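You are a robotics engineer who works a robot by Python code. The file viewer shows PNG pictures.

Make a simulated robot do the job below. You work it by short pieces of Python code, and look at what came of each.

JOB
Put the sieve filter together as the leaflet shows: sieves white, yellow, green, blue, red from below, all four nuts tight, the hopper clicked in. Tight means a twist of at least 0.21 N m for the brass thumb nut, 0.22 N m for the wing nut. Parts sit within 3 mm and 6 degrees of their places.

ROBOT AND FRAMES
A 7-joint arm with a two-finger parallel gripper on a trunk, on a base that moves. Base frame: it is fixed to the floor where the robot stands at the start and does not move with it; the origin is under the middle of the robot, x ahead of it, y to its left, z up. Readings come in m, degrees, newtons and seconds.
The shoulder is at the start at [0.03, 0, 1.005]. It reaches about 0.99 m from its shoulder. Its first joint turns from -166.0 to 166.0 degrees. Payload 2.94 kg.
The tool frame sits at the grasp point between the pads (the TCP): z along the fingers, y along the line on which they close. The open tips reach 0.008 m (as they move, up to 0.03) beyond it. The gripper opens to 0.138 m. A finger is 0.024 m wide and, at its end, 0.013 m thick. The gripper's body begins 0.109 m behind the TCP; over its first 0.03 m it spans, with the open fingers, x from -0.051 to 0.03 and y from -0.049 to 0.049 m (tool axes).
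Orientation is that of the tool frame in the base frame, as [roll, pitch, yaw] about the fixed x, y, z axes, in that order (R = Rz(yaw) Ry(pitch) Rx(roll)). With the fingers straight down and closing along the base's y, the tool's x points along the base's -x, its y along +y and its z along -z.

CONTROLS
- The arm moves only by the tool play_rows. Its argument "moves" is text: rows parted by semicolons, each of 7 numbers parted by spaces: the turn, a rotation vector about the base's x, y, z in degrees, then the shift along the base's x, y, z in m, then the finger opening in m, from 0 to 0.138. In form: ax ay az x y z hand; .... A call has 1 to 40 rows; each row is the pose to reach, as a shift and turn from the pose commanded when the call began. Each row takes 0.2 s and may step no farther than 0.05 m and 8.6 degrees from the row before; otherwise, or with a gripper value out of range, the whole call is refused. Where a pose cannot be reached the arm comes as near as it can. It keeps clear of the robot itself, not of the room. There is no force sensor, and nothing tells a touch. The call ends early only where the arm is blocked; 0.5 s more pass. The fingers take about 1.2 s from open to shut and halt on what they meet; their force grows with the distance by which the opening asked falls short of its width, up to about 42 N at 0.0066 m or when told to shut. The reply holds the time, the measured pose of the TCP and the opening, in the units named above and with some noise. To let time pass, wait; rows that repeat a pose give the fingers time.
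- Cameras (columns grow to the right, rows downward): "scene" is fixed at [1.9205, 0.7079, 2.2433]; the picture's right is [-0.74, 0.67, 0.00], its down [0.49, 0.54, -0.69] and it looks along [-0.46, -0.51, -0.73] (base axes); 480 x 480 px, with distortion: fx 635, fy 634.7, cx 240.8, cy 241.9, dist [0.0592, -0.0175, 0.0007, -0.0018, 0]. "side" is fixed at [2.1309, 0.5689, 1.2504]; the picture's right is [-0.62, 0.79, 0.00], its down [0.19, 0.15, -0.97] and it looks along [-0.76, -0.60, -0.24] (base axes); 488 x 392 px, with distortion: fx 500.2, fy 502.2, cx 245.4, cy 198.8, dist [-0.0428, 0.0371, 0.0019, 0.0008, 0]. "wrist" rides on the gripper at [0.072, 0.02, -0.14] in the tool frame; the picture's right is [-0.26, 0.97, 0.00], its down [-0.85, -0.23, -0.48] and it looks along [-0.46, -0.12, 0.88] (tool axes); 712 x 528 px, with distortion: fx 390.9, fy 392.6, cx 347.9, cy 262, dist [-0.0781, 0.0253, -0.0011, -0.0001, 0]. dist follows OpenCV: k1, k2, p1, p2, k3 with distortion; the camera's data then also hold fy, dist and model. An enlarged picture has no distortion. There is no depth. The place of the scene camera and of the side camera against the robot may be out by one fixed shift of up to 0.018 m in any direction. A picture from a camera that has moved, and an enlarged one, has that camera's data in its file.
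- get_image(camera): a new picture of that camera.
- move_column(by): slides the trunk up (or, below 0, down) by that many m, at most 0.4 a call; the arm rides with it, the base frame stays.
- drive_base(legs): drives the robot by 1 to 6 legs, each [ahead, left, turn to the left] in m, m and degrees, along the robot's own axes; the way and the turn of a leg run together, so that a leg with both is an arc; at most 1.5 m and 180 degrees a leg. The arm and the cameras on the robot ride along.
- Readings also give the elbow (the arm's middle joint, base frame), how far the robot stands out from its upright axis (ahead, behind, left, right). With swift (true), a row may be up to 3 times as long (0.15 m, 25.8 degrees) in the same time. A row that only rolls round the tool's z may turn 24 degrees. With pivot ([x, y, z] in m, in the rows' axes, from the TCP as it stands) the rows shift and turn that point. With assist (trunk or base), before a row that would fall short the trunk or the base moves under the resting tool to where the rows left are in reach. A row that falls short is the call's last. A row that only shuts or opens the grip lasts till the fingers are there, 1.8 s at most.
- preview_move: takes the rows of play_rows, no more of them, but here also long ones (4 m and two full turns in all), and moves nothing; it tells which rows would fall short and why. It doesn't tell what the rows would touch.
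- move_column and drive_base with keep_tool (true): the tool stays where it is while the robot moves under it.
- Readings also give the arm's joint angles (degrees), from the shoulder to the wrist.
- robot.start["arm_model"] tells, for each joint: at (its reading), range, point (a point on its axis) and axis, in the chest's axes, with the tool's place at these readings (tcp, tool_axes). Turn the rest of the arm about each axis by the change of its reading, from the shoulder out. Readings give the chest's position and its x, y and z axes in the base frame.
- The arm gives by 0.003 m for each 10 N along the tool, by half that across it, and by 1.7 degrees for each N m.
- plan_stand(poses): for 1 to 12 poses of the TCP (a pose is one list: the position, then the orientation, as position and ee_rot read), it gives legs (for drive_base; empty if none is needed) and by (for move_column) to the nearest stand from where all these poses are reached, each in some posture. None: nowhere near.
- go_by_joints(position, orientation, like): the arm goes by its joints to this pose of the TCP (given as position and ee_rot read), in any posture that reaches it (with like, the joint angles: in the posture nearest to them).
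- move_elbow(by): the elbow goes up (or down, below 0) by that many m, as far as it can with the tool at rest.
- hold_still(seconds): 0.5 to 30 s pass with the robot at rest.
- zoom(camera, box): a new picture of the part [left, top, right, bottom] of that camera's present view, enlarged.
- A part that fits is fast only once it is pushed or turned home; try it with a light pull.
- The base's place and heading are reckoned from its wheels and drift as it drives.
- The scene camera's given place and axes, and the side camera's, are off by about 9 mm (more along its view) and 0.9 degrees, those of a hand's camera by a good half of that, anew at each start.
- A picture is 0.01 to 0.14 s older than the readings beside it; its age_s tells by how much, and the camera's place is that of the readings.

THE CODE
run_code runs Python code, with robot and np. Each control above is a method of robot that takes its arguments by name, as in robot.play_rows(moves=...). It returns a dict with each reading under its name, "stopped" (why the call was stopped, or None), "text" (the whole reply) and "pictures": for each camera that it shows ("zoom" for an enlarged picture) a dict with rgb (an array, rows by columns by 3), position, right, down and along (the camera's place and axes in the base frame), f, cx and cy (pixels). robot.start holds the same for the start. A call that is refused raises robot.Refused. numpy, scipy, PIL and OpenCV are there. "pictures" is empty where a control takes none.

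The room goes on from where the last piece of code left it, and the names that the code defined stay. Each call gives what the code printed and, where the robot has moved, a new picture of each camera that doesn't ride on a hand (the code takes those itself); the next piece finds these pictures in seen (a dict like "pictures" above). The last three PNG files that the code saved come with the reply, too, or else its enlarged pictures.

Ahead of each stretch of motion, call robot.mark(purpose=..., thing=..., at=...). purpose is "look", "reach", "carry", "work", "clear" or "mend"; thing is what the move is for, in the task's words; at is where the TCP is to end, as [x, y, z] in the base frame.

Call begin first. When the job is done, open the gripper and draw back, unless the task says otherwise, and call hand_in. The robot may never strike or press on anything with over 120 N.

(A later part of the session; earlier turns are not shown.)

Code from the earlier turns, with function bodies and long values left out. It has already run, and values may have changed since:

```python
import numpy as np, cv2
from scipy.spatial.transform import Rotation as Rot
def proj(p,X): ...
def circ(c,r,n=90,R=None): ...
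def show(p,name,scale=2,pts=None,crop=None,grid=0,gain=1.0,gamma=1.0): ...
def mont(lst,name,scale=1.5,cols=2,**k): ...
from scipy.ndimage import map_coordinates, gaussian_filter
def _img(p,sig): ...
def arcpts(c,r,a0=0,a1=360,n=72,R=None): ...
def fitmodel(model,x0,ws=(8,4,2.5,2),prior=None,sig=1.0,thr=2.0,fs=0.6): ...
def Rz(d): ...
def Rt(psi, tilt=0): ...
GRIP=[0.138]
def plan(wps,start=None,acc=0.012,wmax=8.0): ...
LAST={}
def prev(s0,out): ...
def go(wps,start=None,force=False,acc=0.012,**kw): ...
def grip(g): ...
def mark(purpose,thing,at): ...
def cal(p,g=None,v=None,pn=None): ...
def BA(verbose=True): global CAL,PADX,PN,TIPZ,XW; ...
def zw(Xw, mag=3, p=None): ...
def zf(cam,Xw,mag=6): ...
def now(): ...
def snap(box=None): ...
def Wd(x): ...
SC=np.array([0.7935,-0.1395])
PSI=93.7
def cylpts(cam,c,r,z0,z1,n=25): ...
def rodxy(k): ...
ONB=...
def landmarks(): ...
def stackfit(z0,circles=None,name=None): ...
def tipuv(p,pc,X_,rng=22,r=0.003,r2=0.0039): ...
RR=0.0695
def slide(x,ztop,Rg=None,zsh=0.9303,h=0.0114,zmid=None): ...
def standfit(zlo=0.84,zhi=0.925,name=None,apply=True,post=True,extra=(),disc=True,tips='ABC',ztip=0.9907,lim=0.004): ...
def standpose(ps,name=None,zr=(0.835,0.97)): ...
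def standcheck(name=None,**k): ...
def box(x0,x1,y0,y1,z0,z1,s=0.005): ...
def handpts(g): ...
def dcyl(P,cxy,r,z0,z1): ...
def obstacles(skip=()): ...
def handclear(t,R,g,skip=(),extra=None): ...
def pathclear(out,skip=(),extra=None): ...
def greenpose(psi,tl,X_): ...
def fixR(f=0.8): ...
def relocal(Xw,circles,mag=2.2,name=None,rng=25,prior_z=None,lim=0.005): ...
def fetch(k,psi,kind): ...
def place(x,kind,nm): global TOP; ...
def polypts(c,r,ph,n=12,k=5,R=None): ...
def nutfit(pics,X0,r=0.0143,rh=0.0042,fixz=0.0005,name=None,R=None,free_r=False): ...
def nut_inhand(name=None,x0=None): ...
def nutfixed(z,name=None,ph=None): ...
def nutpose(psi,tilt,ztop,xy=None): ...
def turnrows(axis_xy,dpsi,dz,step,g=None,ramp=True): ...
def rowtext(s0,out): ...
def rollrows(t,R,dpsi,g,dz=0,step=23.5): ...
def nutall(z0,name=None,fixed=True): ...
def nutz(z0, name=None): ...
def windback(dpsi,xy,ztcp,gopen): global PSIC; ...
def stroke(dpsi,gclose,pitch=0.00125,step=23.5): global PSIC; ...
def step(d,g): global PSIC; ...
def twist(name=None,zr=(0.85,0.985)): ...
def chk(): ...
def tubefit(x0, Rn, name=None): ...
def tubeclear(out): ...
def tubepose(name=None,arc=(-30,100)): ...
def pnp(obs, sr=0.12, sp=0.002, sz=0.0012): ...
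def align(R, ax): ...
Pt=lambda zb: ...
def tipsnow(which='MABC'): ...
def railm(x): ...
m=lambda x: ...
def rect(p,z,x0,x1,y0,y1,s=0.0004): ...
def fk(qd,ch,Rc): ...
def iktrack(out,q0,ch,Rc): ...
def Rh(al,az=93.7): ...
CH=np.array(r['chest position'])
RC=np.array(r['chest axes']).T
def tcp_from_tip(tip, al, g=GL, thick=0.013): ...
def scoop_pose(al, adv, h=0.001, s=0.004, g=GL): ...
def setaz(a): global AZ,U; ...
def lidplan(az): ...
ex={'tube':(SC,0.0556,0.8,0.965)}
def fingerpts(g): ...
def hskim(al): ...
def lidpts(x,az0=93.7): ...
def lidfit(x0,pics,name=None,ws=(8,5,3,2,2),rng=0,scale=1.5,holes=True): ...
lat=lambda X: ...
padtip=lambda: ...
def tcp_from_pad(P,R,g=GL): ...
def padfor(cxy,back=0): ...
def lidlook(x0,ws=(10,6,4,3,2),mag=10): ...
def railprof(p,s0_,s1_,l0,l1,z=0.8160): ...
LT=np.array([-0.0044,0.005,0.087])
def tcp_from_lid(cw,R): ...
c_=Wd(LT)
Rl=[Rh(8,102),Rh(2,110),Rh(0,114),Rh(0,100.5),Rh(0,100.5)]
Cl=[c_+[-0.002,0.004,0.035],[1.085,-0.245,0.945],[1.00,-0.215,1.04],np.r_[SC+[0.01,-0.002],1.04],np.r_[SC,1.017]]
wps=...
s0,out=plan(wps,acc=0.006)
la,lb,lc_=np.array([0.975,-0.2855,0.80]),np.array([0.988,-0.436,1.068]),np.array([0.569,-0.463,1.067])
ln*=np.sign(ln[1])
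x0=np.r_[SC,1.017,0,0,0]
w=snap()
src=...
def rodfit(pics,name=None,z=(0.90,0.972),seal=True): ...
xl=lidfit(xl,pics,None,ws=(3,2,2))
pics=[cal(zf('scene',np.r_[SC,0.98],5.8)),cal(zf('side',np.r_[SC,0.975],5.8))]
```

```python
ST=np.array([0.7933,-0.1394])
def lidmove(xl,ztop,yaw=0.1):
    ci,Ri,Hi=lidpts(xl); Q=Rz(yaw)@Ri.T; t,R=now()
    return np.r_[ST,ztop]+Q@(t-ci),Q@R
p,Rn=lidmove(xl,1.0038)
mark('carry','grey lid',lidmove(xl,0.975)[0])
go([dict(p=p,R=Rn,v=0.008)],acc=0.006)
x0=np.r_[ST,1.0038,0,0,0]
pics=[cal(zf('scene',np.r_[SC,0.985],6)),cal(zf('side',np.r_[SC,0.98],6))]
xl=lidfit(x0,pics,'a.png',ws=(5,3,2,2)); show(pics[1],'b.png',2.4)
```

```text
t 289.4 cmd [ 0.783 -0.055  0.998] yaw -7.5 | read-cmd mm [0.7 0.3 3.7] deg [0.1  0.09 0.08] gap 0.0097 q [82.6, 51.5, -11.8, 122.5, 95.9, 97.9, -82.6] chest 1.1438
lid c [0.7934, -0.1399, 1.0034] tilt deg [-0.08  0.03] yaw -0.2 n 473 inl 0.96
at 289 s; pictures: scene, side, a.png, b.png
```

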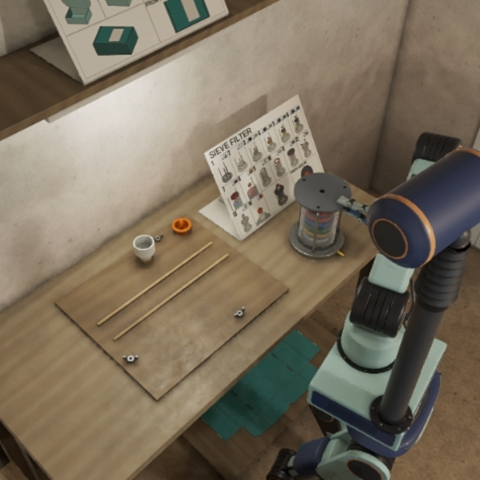

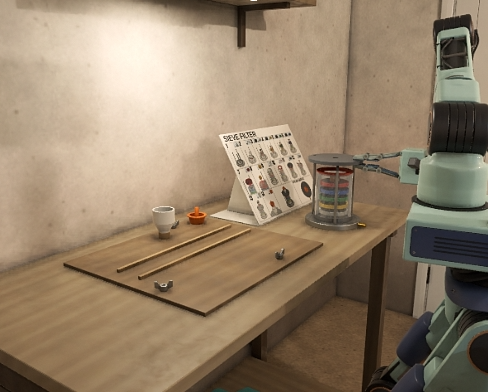

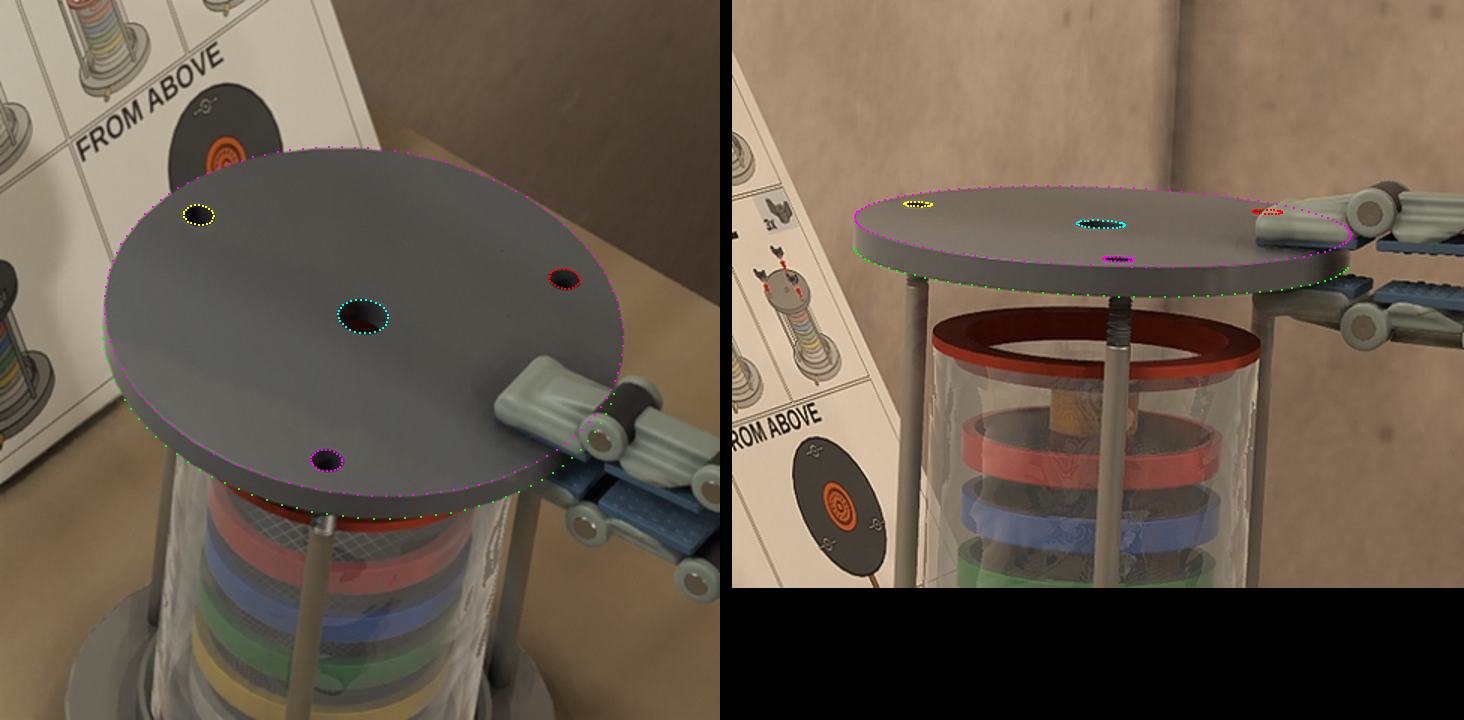

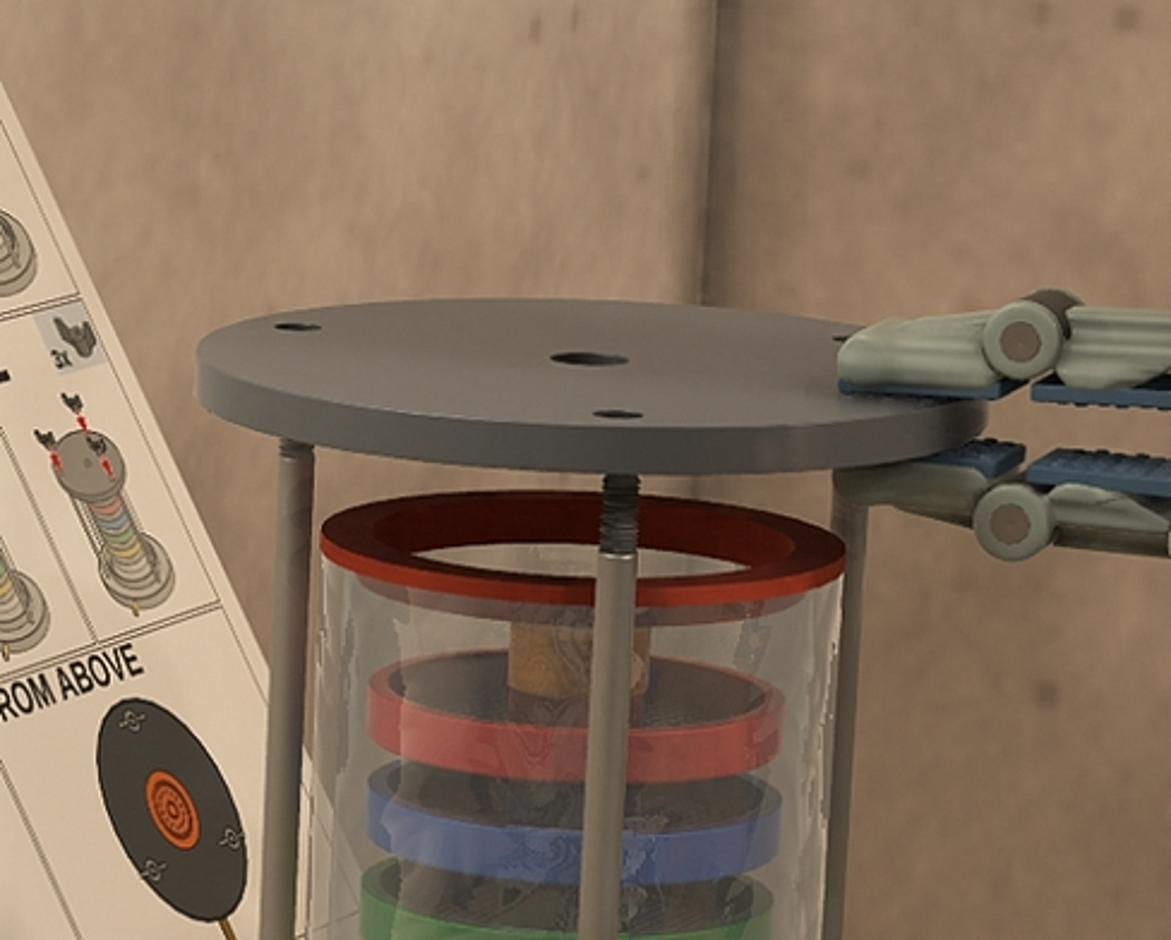

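```python
p1,Rn=lidmove(xl,1.002); p2,_=lidmove(xl,0.988)
go([dict(p=p1,R=Rn,v=0.002,b=0.001),dict(p=p2,v=0.004)],acc=0.006)
x0=np.r_[ST,0.988,0,0,0]
pics=[cal(zf('scene',np.r_[SC,0.98],6)),cal(zf('side',np.r_[SC,0.975],6))]
xl=lidfit(x0,pics,'a.png',ws=(8,5,3,2,2)); show(pics[1],'b.png',2.4)
```

```text
t 290.8 cmd [ 0.782 -0.054  0.982] yaw -9.5 | read-cmd mm [1.8 2.1 2.1] deg [ 0.15 -0.18  0.18] gap 0.0097 q [82.9, 54.2, -11.6, 120.9, 95.5, 98.2, -83.4] chest 1.1438
lid c [0.7936, -0.1387, 0.9878] tilt deg [ 0.04 -0.23] yaw 0.08 n 433 inl 0.92
at 291 s; pictures: scene, side, a.png, b.png
```

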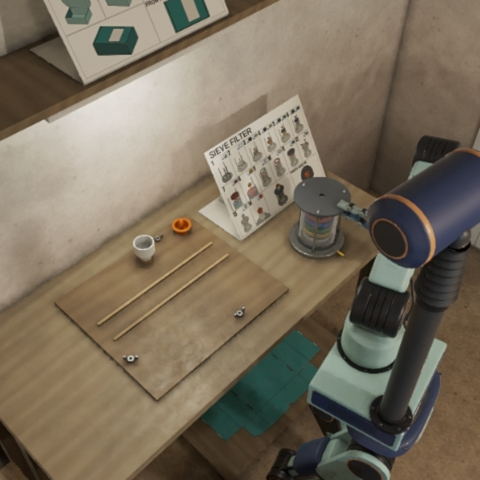

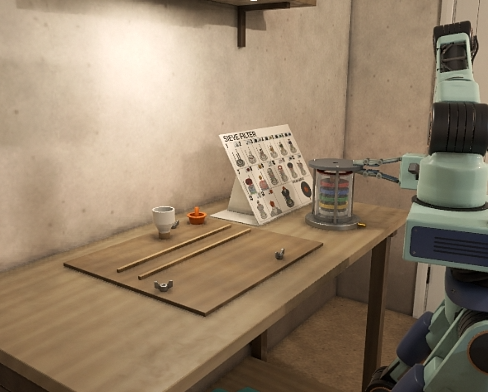

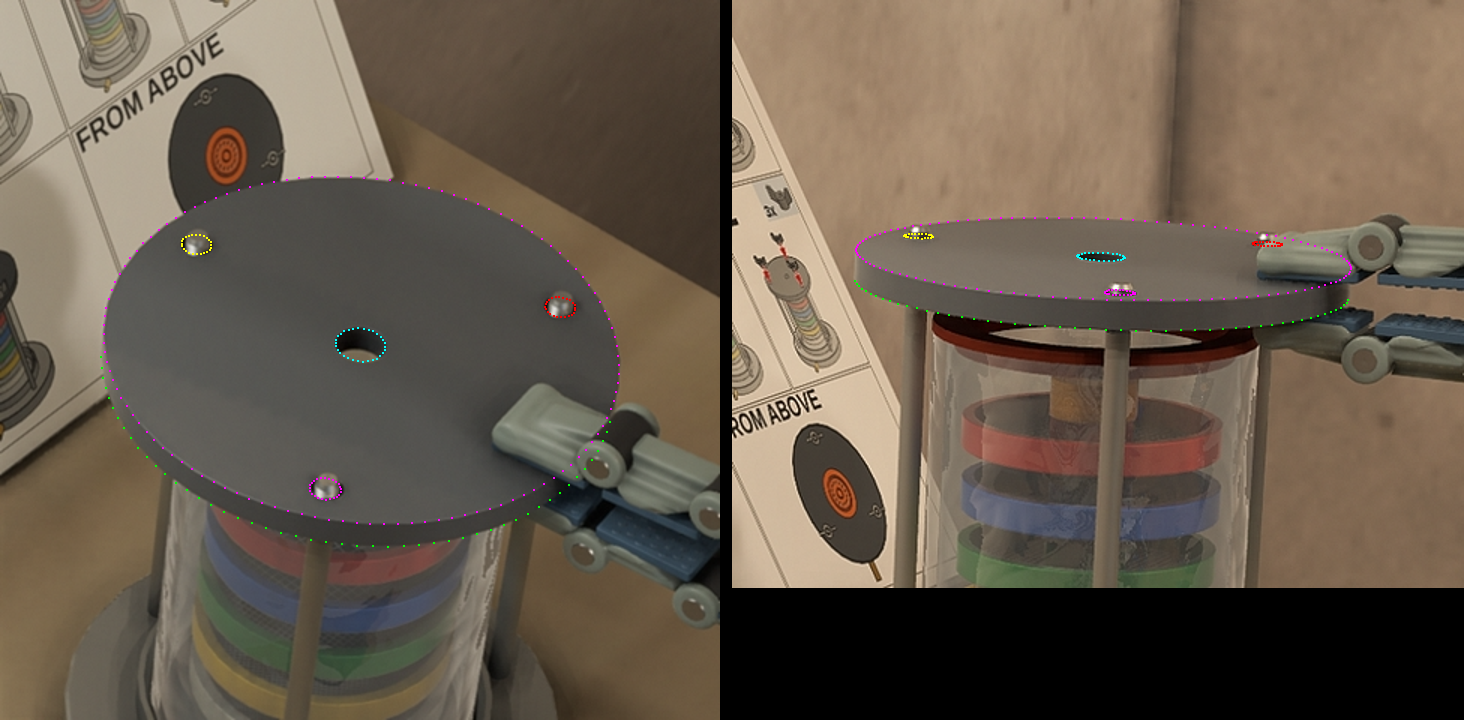

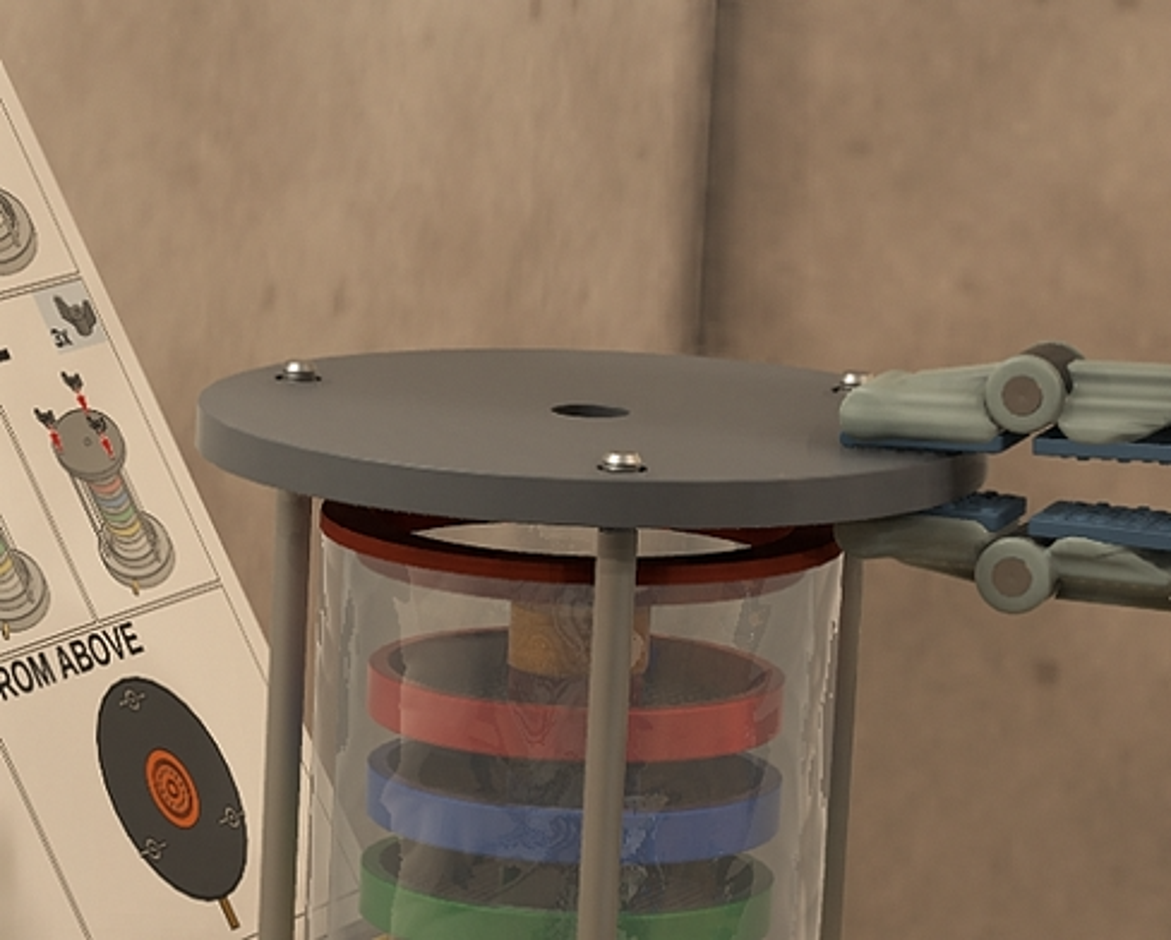

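```python
t,R=now()
go([dict(p=t+[-0.0002,-0.0005,-0.0131],v=0.005)],acc=0.006)
x0=np.r_[ST,0.975,0,0,0]
pics=[cal(zf('scene',np.r_[SC,0.97],6)),cal(zf('side',np.r_[SC,0.965],6))]
xl=lidfit(x0,pics,'a.png',ws=(8,5,3,2,2)); show(pics[1],'b.png',2.4)
for k in ('wn1','wn2','wn3'):
    pp=[cal(zf('scene',XW[k],12)),cal(zf('side',XW[k],12))]; globals()['im_'+k]=[show(p,None,0.9,pts=[circ(XW[k],0.0085,30)]) for p in pp]
mont(im_wn1[:1]+im_wn2[:1]+im_wn3[:1]+im_wn1[1:]+im_wn2[1:]+im_wn3[1:],'c.png',cols=3)
```

```text
t 291.8 cmd [ 0.782 -0.055  0.969] yaw -9.5 | read-cmd mm [1.  3.  2.9] deg [-0.   -0.02  0.18] gap 0.0097 q [83.1, 56.4, -11.2, 119.8, 95.7, 98.4, -84.7] chest 1.1439
lid c [0.7935, -0.1393, 0.9754] tilt deg [-0.08 -0.22] yaw 0.23 n 427 inl 0.91
at 292 s; pictures: scene, side, a.png, b.png, c.png
```

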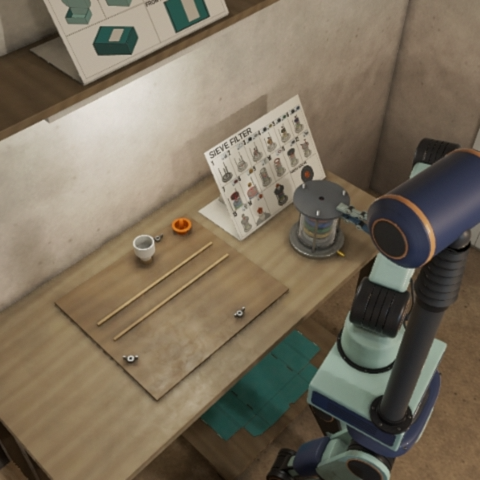

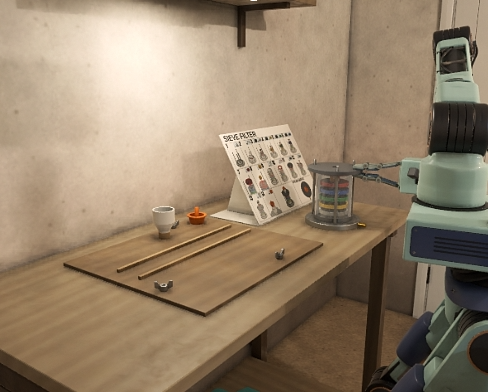

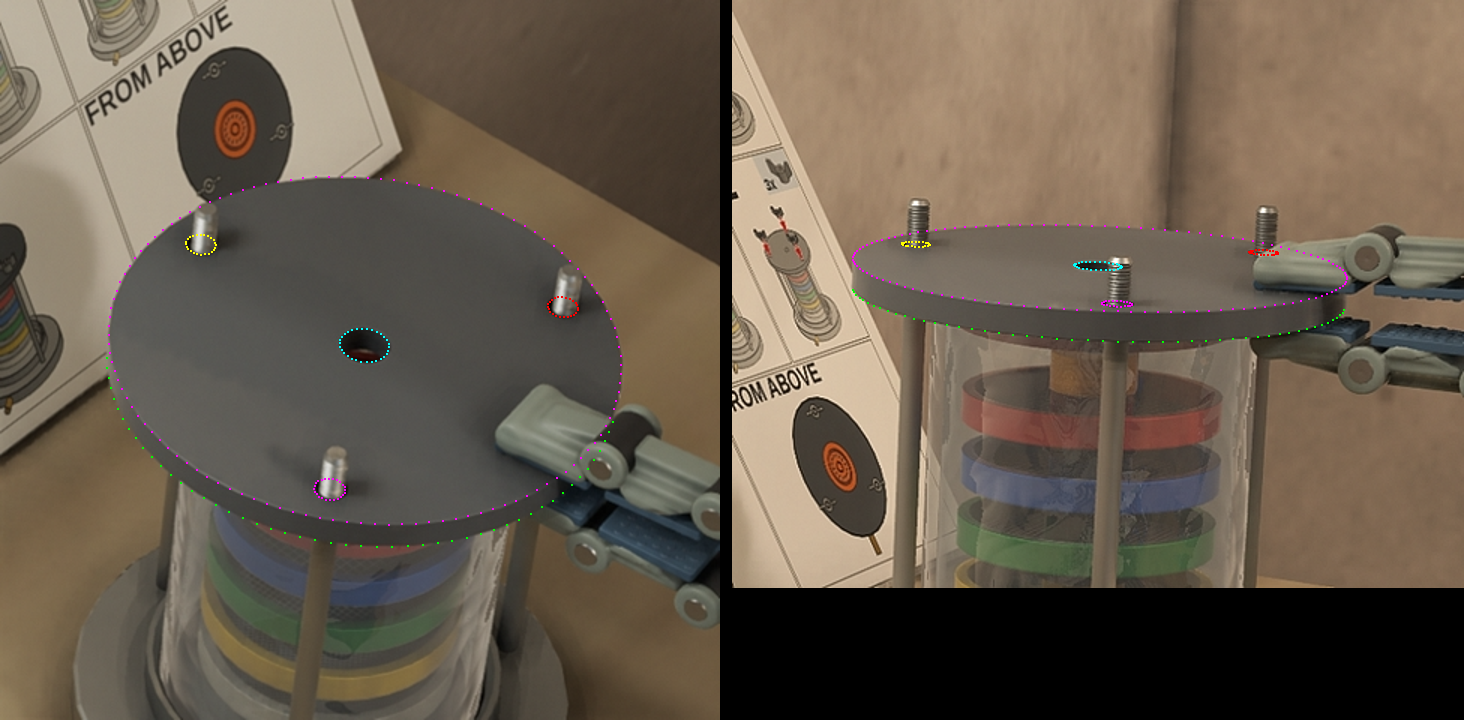

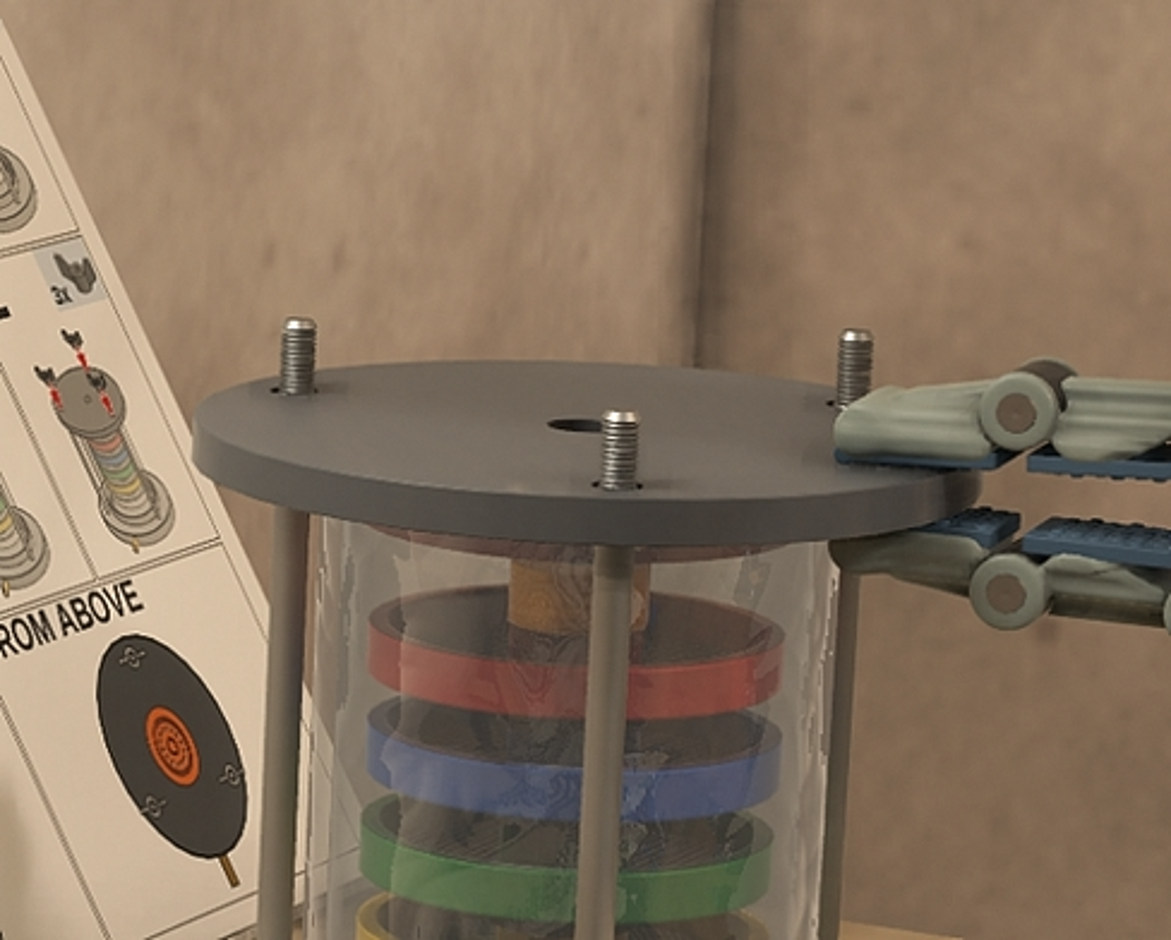

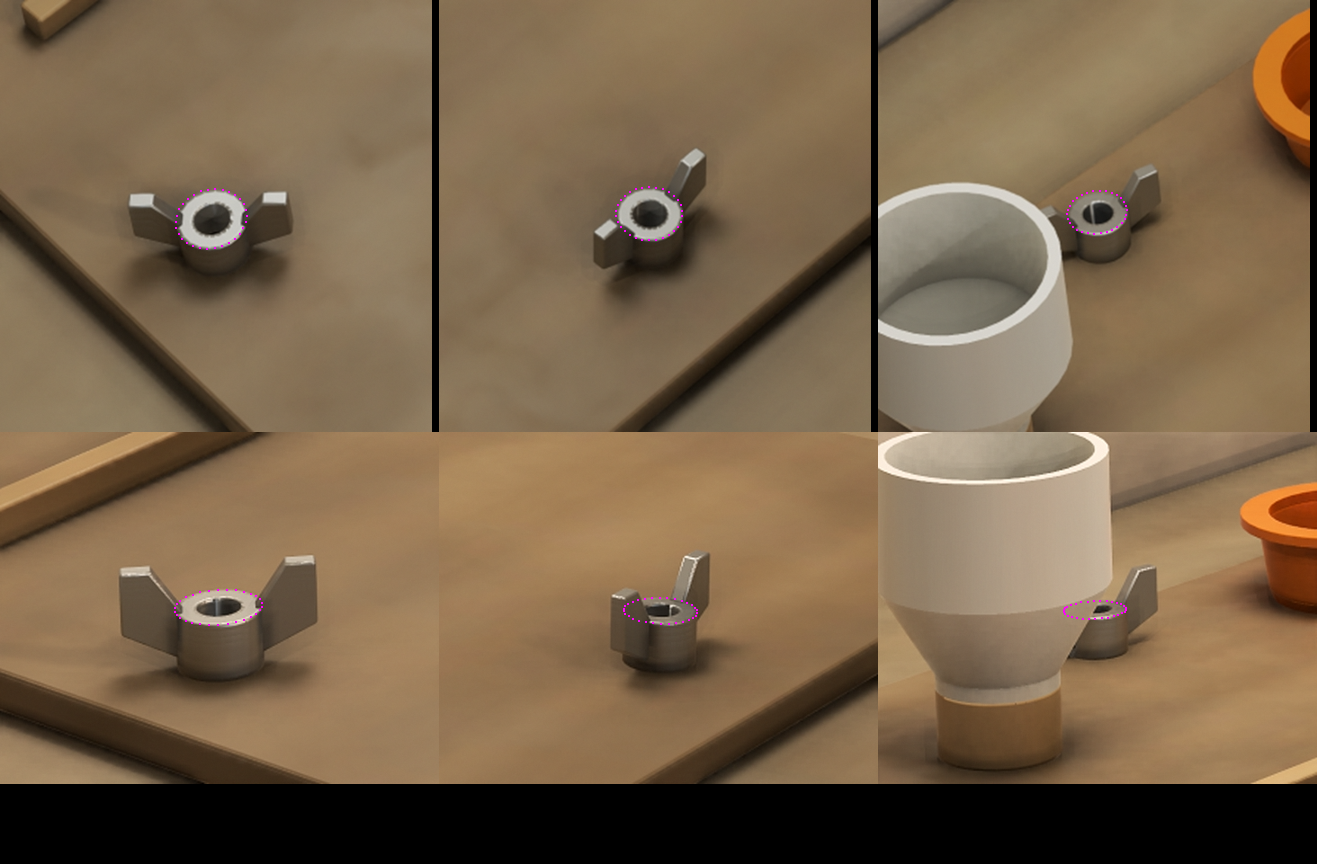

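```python
src='''
def seg(a,b,n=6):
    a=np.array(a,float); b=np.array(b,float); P=a+(b-a)*np.linspace(0.12,0.88,n)[:,None]; return P,np.tile((b-a)/np.linalg.norm(b-a),(n,1))
WN=dict(ro=0.0196,ri=0.0137,zt=0.0096,zo=-0.003,zi=-0.0072,th=0.002,rh=0.0084,rb=0.0042,h=0.0114)
def wnedges(cam,c,R,hub=True,bottom=True):
    """c: centre of hub top, R: x along wings, z up the axis"""
    W=WN; d=(np.array(cam)-c)@R; sy=np.sign(d[1]); E=[]
    for s in (1,-1):
        for y in (W['th'],-W['th']):
            E.append(seg([s*W['ri'],y,W['zt']],[s*W['ro'],y,W['zt']],4))
        y=sy*W['th']
        E.append(seg([s*W['ro'],-W['th'],W['zt']],[s*W['ro'],W['th'],W['zt']],3))
        E.append(seg([s*W['ro'],y,W['zt']],[s*W['ro'],y,W['zo']],8))
        E.append(seg([s*W['ri'],-y,W['zt']],[s*W['rh'],-y,0],6) if s*d[0]<0 else seg([s*W['ri'],y,W['zt']],[s*W['rh'],y,0],6))
    a=np.degrees(np.arctan2(d[1],d[0]))
    if hub: E+=[arcpts([0,0,0],W['rh'],25,155,n=16),arcpts([0,0,0],W['rh'],205,335,n=16),arcpts([0,0,0],W['rb'],n=24)]
    if bottom: E.append(arcpts([0,0,-W['h']],W['rh'],a-75,a+75,n=16))
    return np.vstack([e[0] for e in E])@R.T+c,np.vstack([e[1] for e in E])@R.T
def wnfit(pics,c0,az,name=None,ws=(6,4,3,2),pz=None,scale=1,R0=None,tilt=False,bottom=True,pxy=None):
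    R0=np.eye(3) if R0 is None else R0
    RR_=lambda x:R0@(Rot.from_rotvec([x[4],x[5],0]).as_matrix() if tilt else np.eye(3))@Rz(np.degrees(x[3]))
    m=lambda x:[(p,*wnedges(p['position'],x[:3],RR_(x),bottom=bottom)) for p in pics]
    pr=lambda x:np.r_[[(x[2]-c0[2])/(pz or 1)],(x[:2]-np.array(c0[:2]))/(pxy or 1)]
    x,i=fitmodel(m,np.r_[c0,np.radians(az),[0,0] if tilt else []],ws,prior=pr)
    print('wn c',np.round(x[:3],4).tolist(),'az %.1f'%np.degrees(x[3]),np.round(np.degrees(x[4:]),1),i['n'],'%.2f'%i['inl'])
    if name: mont([show(it[0],None,scale,pts=[it[1]]) for it in m(x)],name,cols=min(3,len(pics)))
    return x
'''
open('lib12.py','a').write(src); exec(src)
WAZ={}
for k,a,nm in (('wn1',138,'a.png'),('wn2',15,'b.png'),('wn3',10,'c.png')):
    pp=[cal(zf('scene',XW[k],14)),cal(zf('side',XW[k],14))]
    x=wnfit(pp,XW[k],a,nm,ws=(10,6,4,3),scale=1.5); WAZ[k]=np.degrees(x[3]); print(k,(x[:3]-XW[k])*1e3)
```

```text
wn c [1.4815, -0.1558, 0.8188] az 139.9 [] 156 0.62
wn1 [-0.075  0.346  0.069]
wn c [1.1716, -0.0759, 0.8189] az 18.3 [] 126 0.69
wn2 [0.075 0.257 0.206]
wn c [1.1682, -0.459, 0.8184] az 16.1 [] 122 0.67
wn3 [-0.035  0.106 -0.305]
at 292 s; pictures: a.png, b.png, c.png
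```

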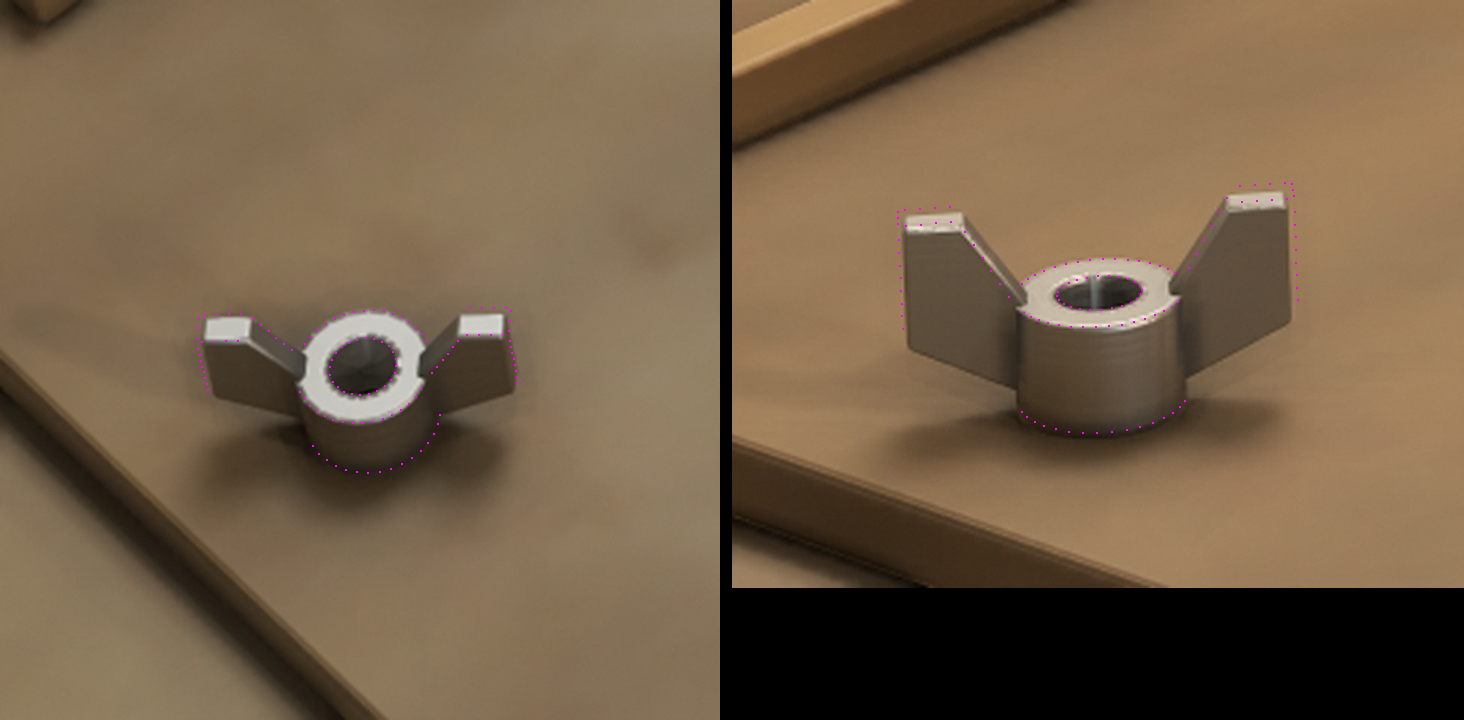

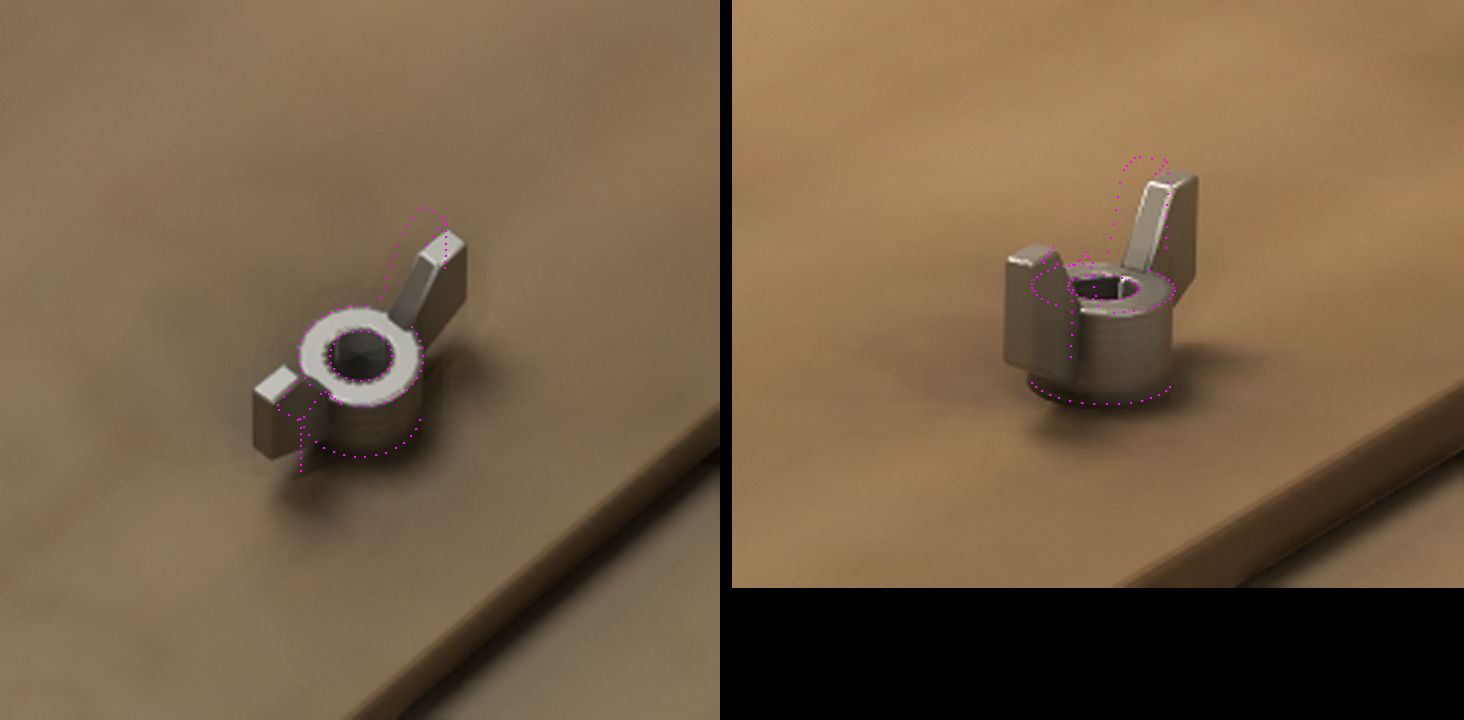

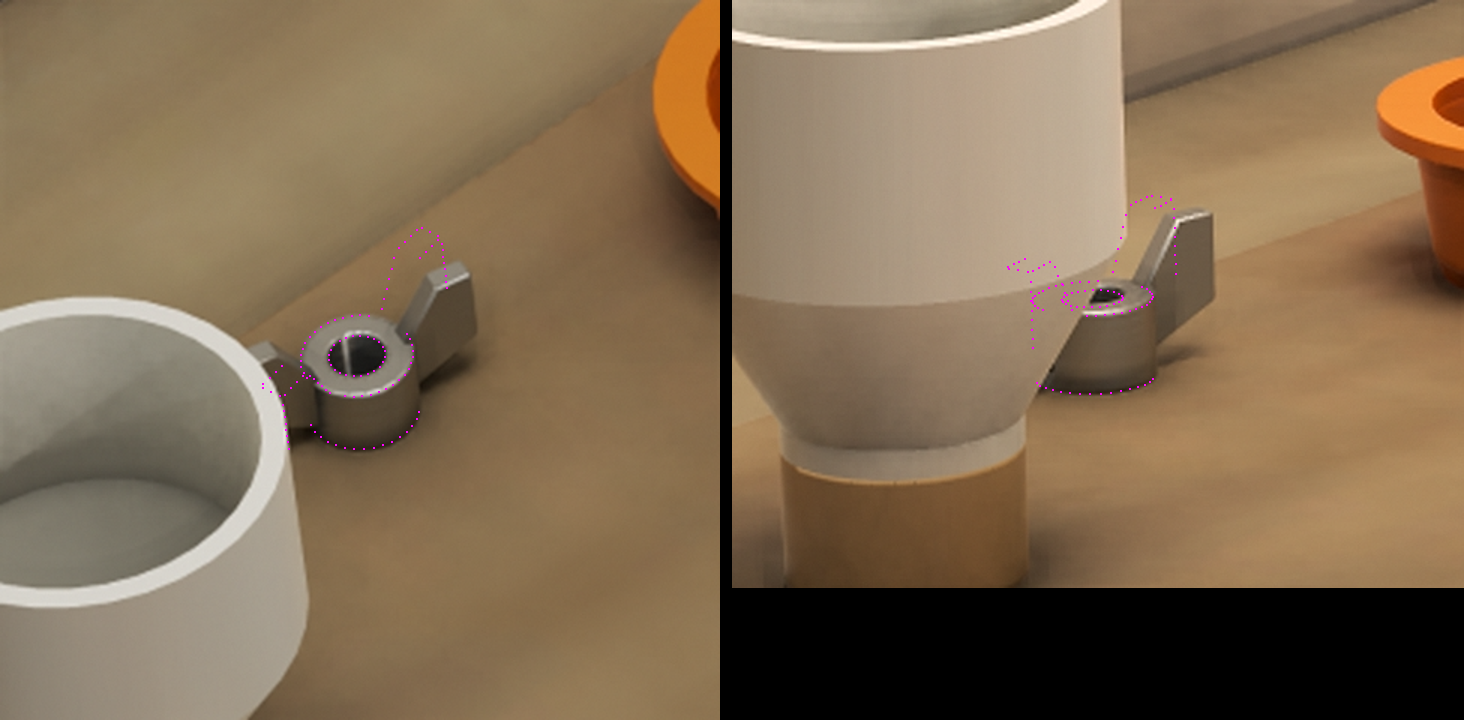

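```python
src='''
WN.update(ro=0.0191,ri=0.0134,zt=0.0092,zo=-0.004,rh=0.0082,rb=0.0044,h=0.0113)
def escore(p,P,T_,sig=1.5):
    im=_img(p,sig); uv=proj(p,P); t=proj(p,P+T_*1e-4)-uv; t/=np.linalg.norm(t,axis=1,keepdims=True)+1e-12; n=np.c_[t[:,1],-t[:,0]]
    f=lambda U:np.stack([map_coordinates(im[...,c],[U[:,1],U[:,0]],order=1,mode='nearest') for c in range(3)],-1)
    return np.sqrt(np.linalg.norm(f(uv+1.5*n)-f(uv-1.5*n),axis=1)).mean()
def wnscan(pics,c0,azs=np.arange(0,180,1.5),R0=np.eye(3)):
    sc=[sum(escore(p,*wnedges(p['position'],np.array(c0),R0@Rz(a),hub=False,bottom=False)) for p in pics) for a in azs]
    return azs[int(np.argmax(sc))]
'''
open('lib12.py','a').write(src); exec(src)
for k,nm in (('wn1','a.png'),('wn2','b.png'),('wn3','c.png')):
    pp=[cal(zf('scene',XW[k],14)),cal(zf('side',XW[k],14))]
    a=wnscan(pp,XW[k]); x=wnfit(pp,XW[k],a,nm,ws=(5,3,2),scale=1.0); WAZ[k]=np.degrees(x[3]); print(k,a,(x[:3]-XW[k])*1e3)
```

```text
wn c [1.4815, -0.1561, 0.8186] az 140.6 [] 136 0.77
wn1 139.5 [-0.056  0.012 -0.125]
wn c [1.1715, -0.0763, 0.8185] az 4.4 [] 144 0.81
wn2 4.5 [-0.036 -0.188 -0.24 ]
wn c [1.1686, -0.4587, 0.8185] az 169.7 [] 113 0.77
wn3 168.0 [ 0.434  0.398 -0.206]
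at 292 s; pictures: a.png, b.png, c.png
```

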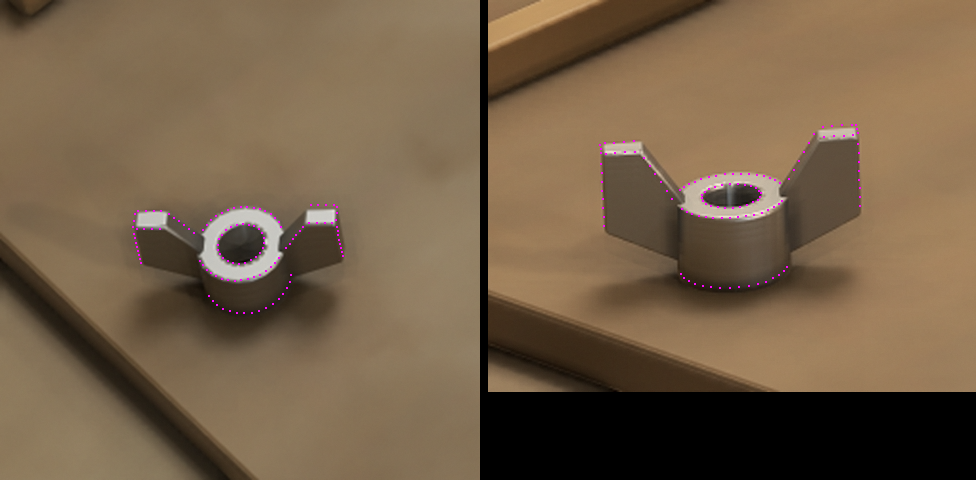

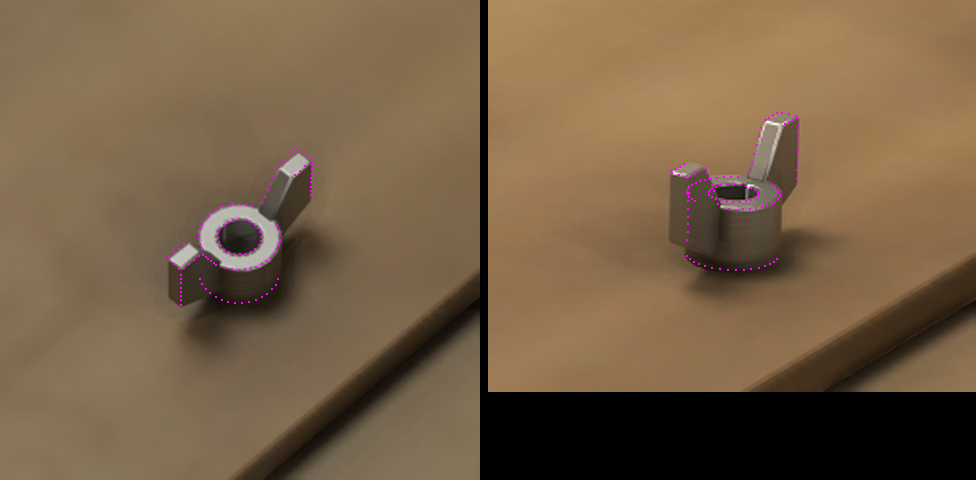

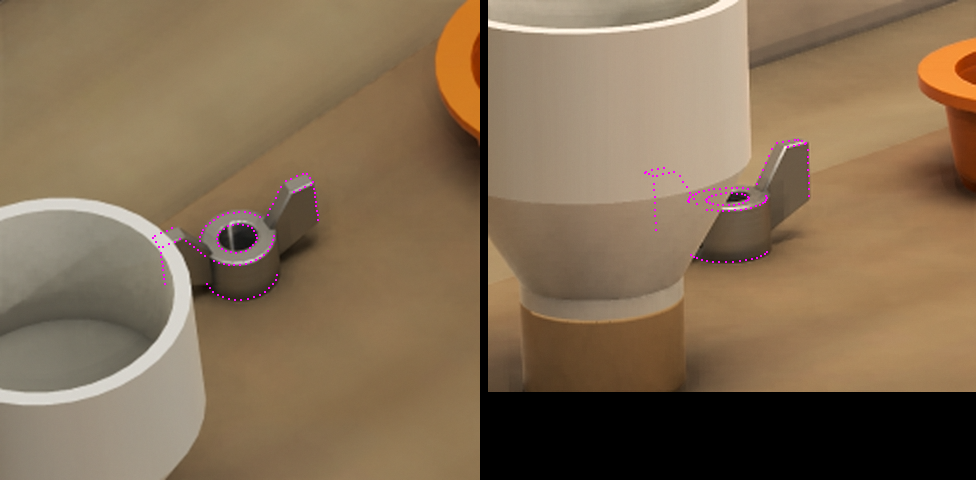

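```python
ONB.discard('lid')
EX={'tube':(SC,0.0556,0.8,0.965),'lidp':(SC,0.0835,0.965,0.975)}
t,R=now(); zt=R[:,2]; n2=XW['wn2']
h=np.r_[n2[:2],0.872]
wps=[dict(p=t-zt*0.045,v=0.02,b=0.012),dict(p=[0.85,0.0,0.995],R=Rh(38,99),g=0.04,gat=0.3,b=0.05),dict(p=[1.04,-0.05,0.955],R=Rh(80,96),b=0.06),dict(p=h+[-0.015,0.002,0.025],R=Rt(4.4),b=0.025),dict(p=h)]
GRIP[0]=0.022; s0,out=plan(wps); GRIP[0]=0.002
print(len(out),prev(s0,out))
print(np.round(iktrack(out,LAST['r']['joint angles'],CH,RC)[::2],2))
print([handclear(x,Rw,g,extra=EX) for x,Rw,g in out])
```

```text
19 would fall short: row 10, 11, 12, 13 (row 10: joint 4 at its end (1 is at the shoulder); short by 0.026 m and 5.0 degrees; another posture of the arm reaches the last pose; with assist the robot looks for a place from which the rows are in reach)
[[ 83.72  56.48 -11.71 119.99  95.08  98.85 -84.92   0.07   0.8    0.18   1.31   0.73   0.22   0.97]
 [ 86.05  55.79 -14.65 121.04  91.02 100.42 -85.6    0.     0.8    0.2    1.32   0.73   0.25   0.98]
 [ 80.01  44.02 -20.36 130.46  90.32  89.56 -82.25   0.02   0.85   0.19   1.38   0.75   0.25   1.05]
 [ 69.39  28.12 -26.24 139.42  88.11  71.88 -73.35   0.06   0.93   0.19   1.45   0.8    0.23   1.12]
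 [ 54.78  11.8  -26.92 146.36  83.94  47.81 -57.05   0.1    1.02   0.22   1.49   0.86   0.18   1.18]
 [ 38.33   2.7  -17.86 147.    69.21  23.52 -21.14  15.89   1.07   0.25   1.5    0.93   0.1    1.22]
 [ 21.67   5.99 -10.68 141.5   17.53  21.24  51.6    0.02   1.08   0.22   1.5    1.02   0.02   1.22]
 [  8.27  14.91  -8.69 134.87   6.52  25.46  78.16   0.04   1.11   0.17   1.48   1.1   -0.04   1.2 ]
 [  0.15  24.1   -7.28 128.02   6.29  28.19  88.96   0.     1.14   0.12   1.46   1.16  -0.07   1.17]
 [ -1.25  27.68  -6.5  127.27   7.05  25.37  90.43   0.07   1.15   0.1    1.45   1.17  -0.08   1.14]]
[(0.0051, 'finger+', 'lidp'), (0.0054, 'finger+', 'lidp'), (0.0162, 'finger+', 'lidp'), (0.0171, 'finger+', 'lidp'), (0.0209, 'finger+', 'lidp'), (0.023, 'finger+', 'lidp'), (0.0256, 'finger+', 'lidp'), (0.0293, 'finger+', 'lidp'), (0.0392, 'finger+', 'lidp'), (0.0583, 'finger+', 'lidp'), (0.0853, 'finger+', 'lidp'), (0.1119, 'finger+', 'lidp'), (0.142, 'finger+', 'lidp'), (0.1162, 'finger+', 'wn2'), (0.0805, 'finger+', 'wn2'), (0.0516, 'finger+', 'wn2'), (0.0341, 'finger+', 'wn2'), (0.0191, 'finger+', 'wn2'), (0.013, 'finger+', 'wn2')]
at 292 s; pictures: scene, side
```

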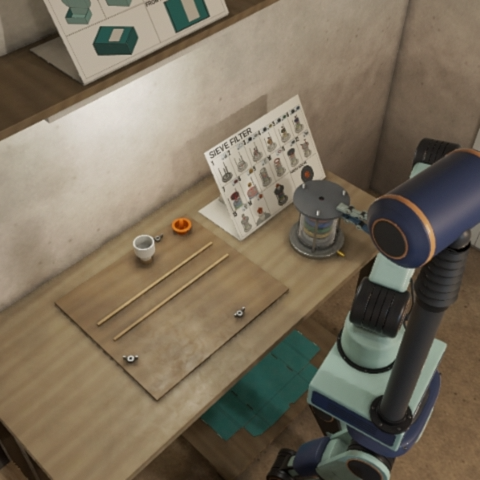

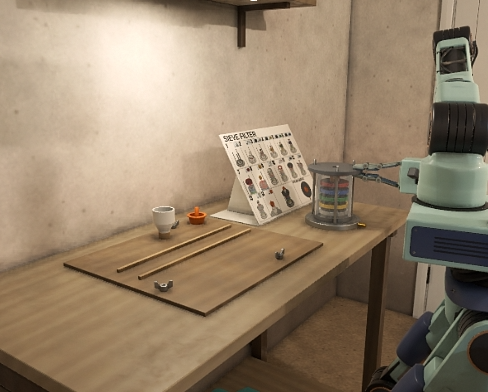

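```python
wps=[dict(p=t-zt*0.045,v=0.02,b=0.012),dict(p=[0.80,-0.003,0.995],R=Rh(42,101),g=0.04,gat=0.3,b=0.03),dict(p=[0.89,-0.01,1.0],R=Rt(50,0),b=0.05),dict(p=[1.04,-0.06,0.95],R=Rt(125,0),b=0.06),dict(p=h+[-0.015,0.002,0.02],R=Rt(184.4),b=0.02),dict(p=h)]
GRIP[0]=0.022; s0,out=plan(wps); GRIP[0]=0.002
tx=prev(s0,out); print(len(out),tx)
print(np.round(iktrack(out,LAST['r']['joint angles'],CH,RC)[::3],2))
cl=[handclear(x,Rw,g,extra=EX) for x,Rw,g in out]; print(min(cl[2:]))
if tx.startswith('every') and min(cl[2:])[0]>0.01:
    mark('clear','grey lid',wps[0]['p']); grip(0.022)
    mark('reach','wing nut',np.r_[n2[:2],0.84]); go(wps)
    pics=[cal(zf('scene',np.r_[SC,0.97],6)),cal(zf('side',np.r_[SC,0.965],6))]
    xl=lidfit(xl,pics,'a.png',ws=(4,3,2,2))
    p=zw(n2,3); show(cal(p),'b.png',1.5,pts=[wnedges(cal(p)['position'],n2,Rz(4.4))[0]])
```

```text
35 every row is in reach
[[ 83.76  56.48 -11.74 119.99  95.03  98.88 -84.93   0.08   0.8    0.18   1.31   0.73   0.22   0.97]
 [ 83.73  50.92 -17.4  123.47  90.44  95.83 -82.92   0.     0.82   0.19   1.34   0.73   0.25   1.01]
 [ 70.    31.   -27.15 131.11  84.32  73.16 -67.97   0.04   0.92   0.18   1.44   0.75   0.22   1.13]
 [ 54.29  17.34 -31.27 130.82  65.15  53.01 -48.85   0.04   1.     0.2    1.48   0.78   0.16   1.21]
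 [ 38.03  11.26 -31.76 128.16  36.52  43.77 -26.12   0.05   1.04   0.21   1.49   0.82   0.07   1.26]
 [ 21.49  11.9  -30.97 124.61   8.56  45.46  -2.52   0.03   1.07   0.19   1.49   0.89  -0.01   1.27]
 [ 19.04  10.94 -25.1  127.64   6.82  42.63 -17.38   0.     1.08   0.2    1.49   0.94  -0.03   1.26]
 [ 16.8   12.08 -18.77 129.14   6.07  39.56 -32.51   0.     1.09   0.19   1.49   0.99  -0.04   1.24]
 [ 14.91  14.28 -12.2  129.7    5.03  36.44 -47.46   0.     1.09   0.17   1.48   1.03  -0.06   1.22]
 [ 13.36  17.39  -5.5  129.77   3.01  32.96 -61.84   0.     1.1    0.15   1.48   1.08  -0.06   1.2 ]
 [ 11.78  21.42   0.99 129.06  -0.74  29.52 -74.95   0.     1.11   0.13   1.47   1.13  -0.07   1.18]
 [  8.87  26.55   4.16 127.53  -4.24  26.04 -80.02   0.     1.12   0.1    1.45   1.17  -0.08   1.15]]
(0.013, 'finger+', 'wn2')
t 292.3 cmd [ 0.782 -0.055  0.969] yaw -9.5 | read-cmd mm [1.  2.9 3.1] deg [0.02 0.02 0.19] gap 0.0217 q [83.1, 56.4, -11.2, 119.8, 95.7, 98.4, -84.7] chest 1.1439
t 299.8 cmd [ 1.172 -0.076  0.872] yaw -175.6 | read-cmd mm [0.5 1.6 1. ] deg [-0.01  0.14  0.01] gap 0.0401 q [12.5, 27.7, 9.1, 127.8, -10.3, 25.1, -73.8] chest 1.1443
lid c [0.7932, -0.1399, 0.9749] tilt deg [-0.08  0.16] yaw 0.3 n 339 inl 0.85
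at 300 s; pictures: scene, side, a.png, b.png
```

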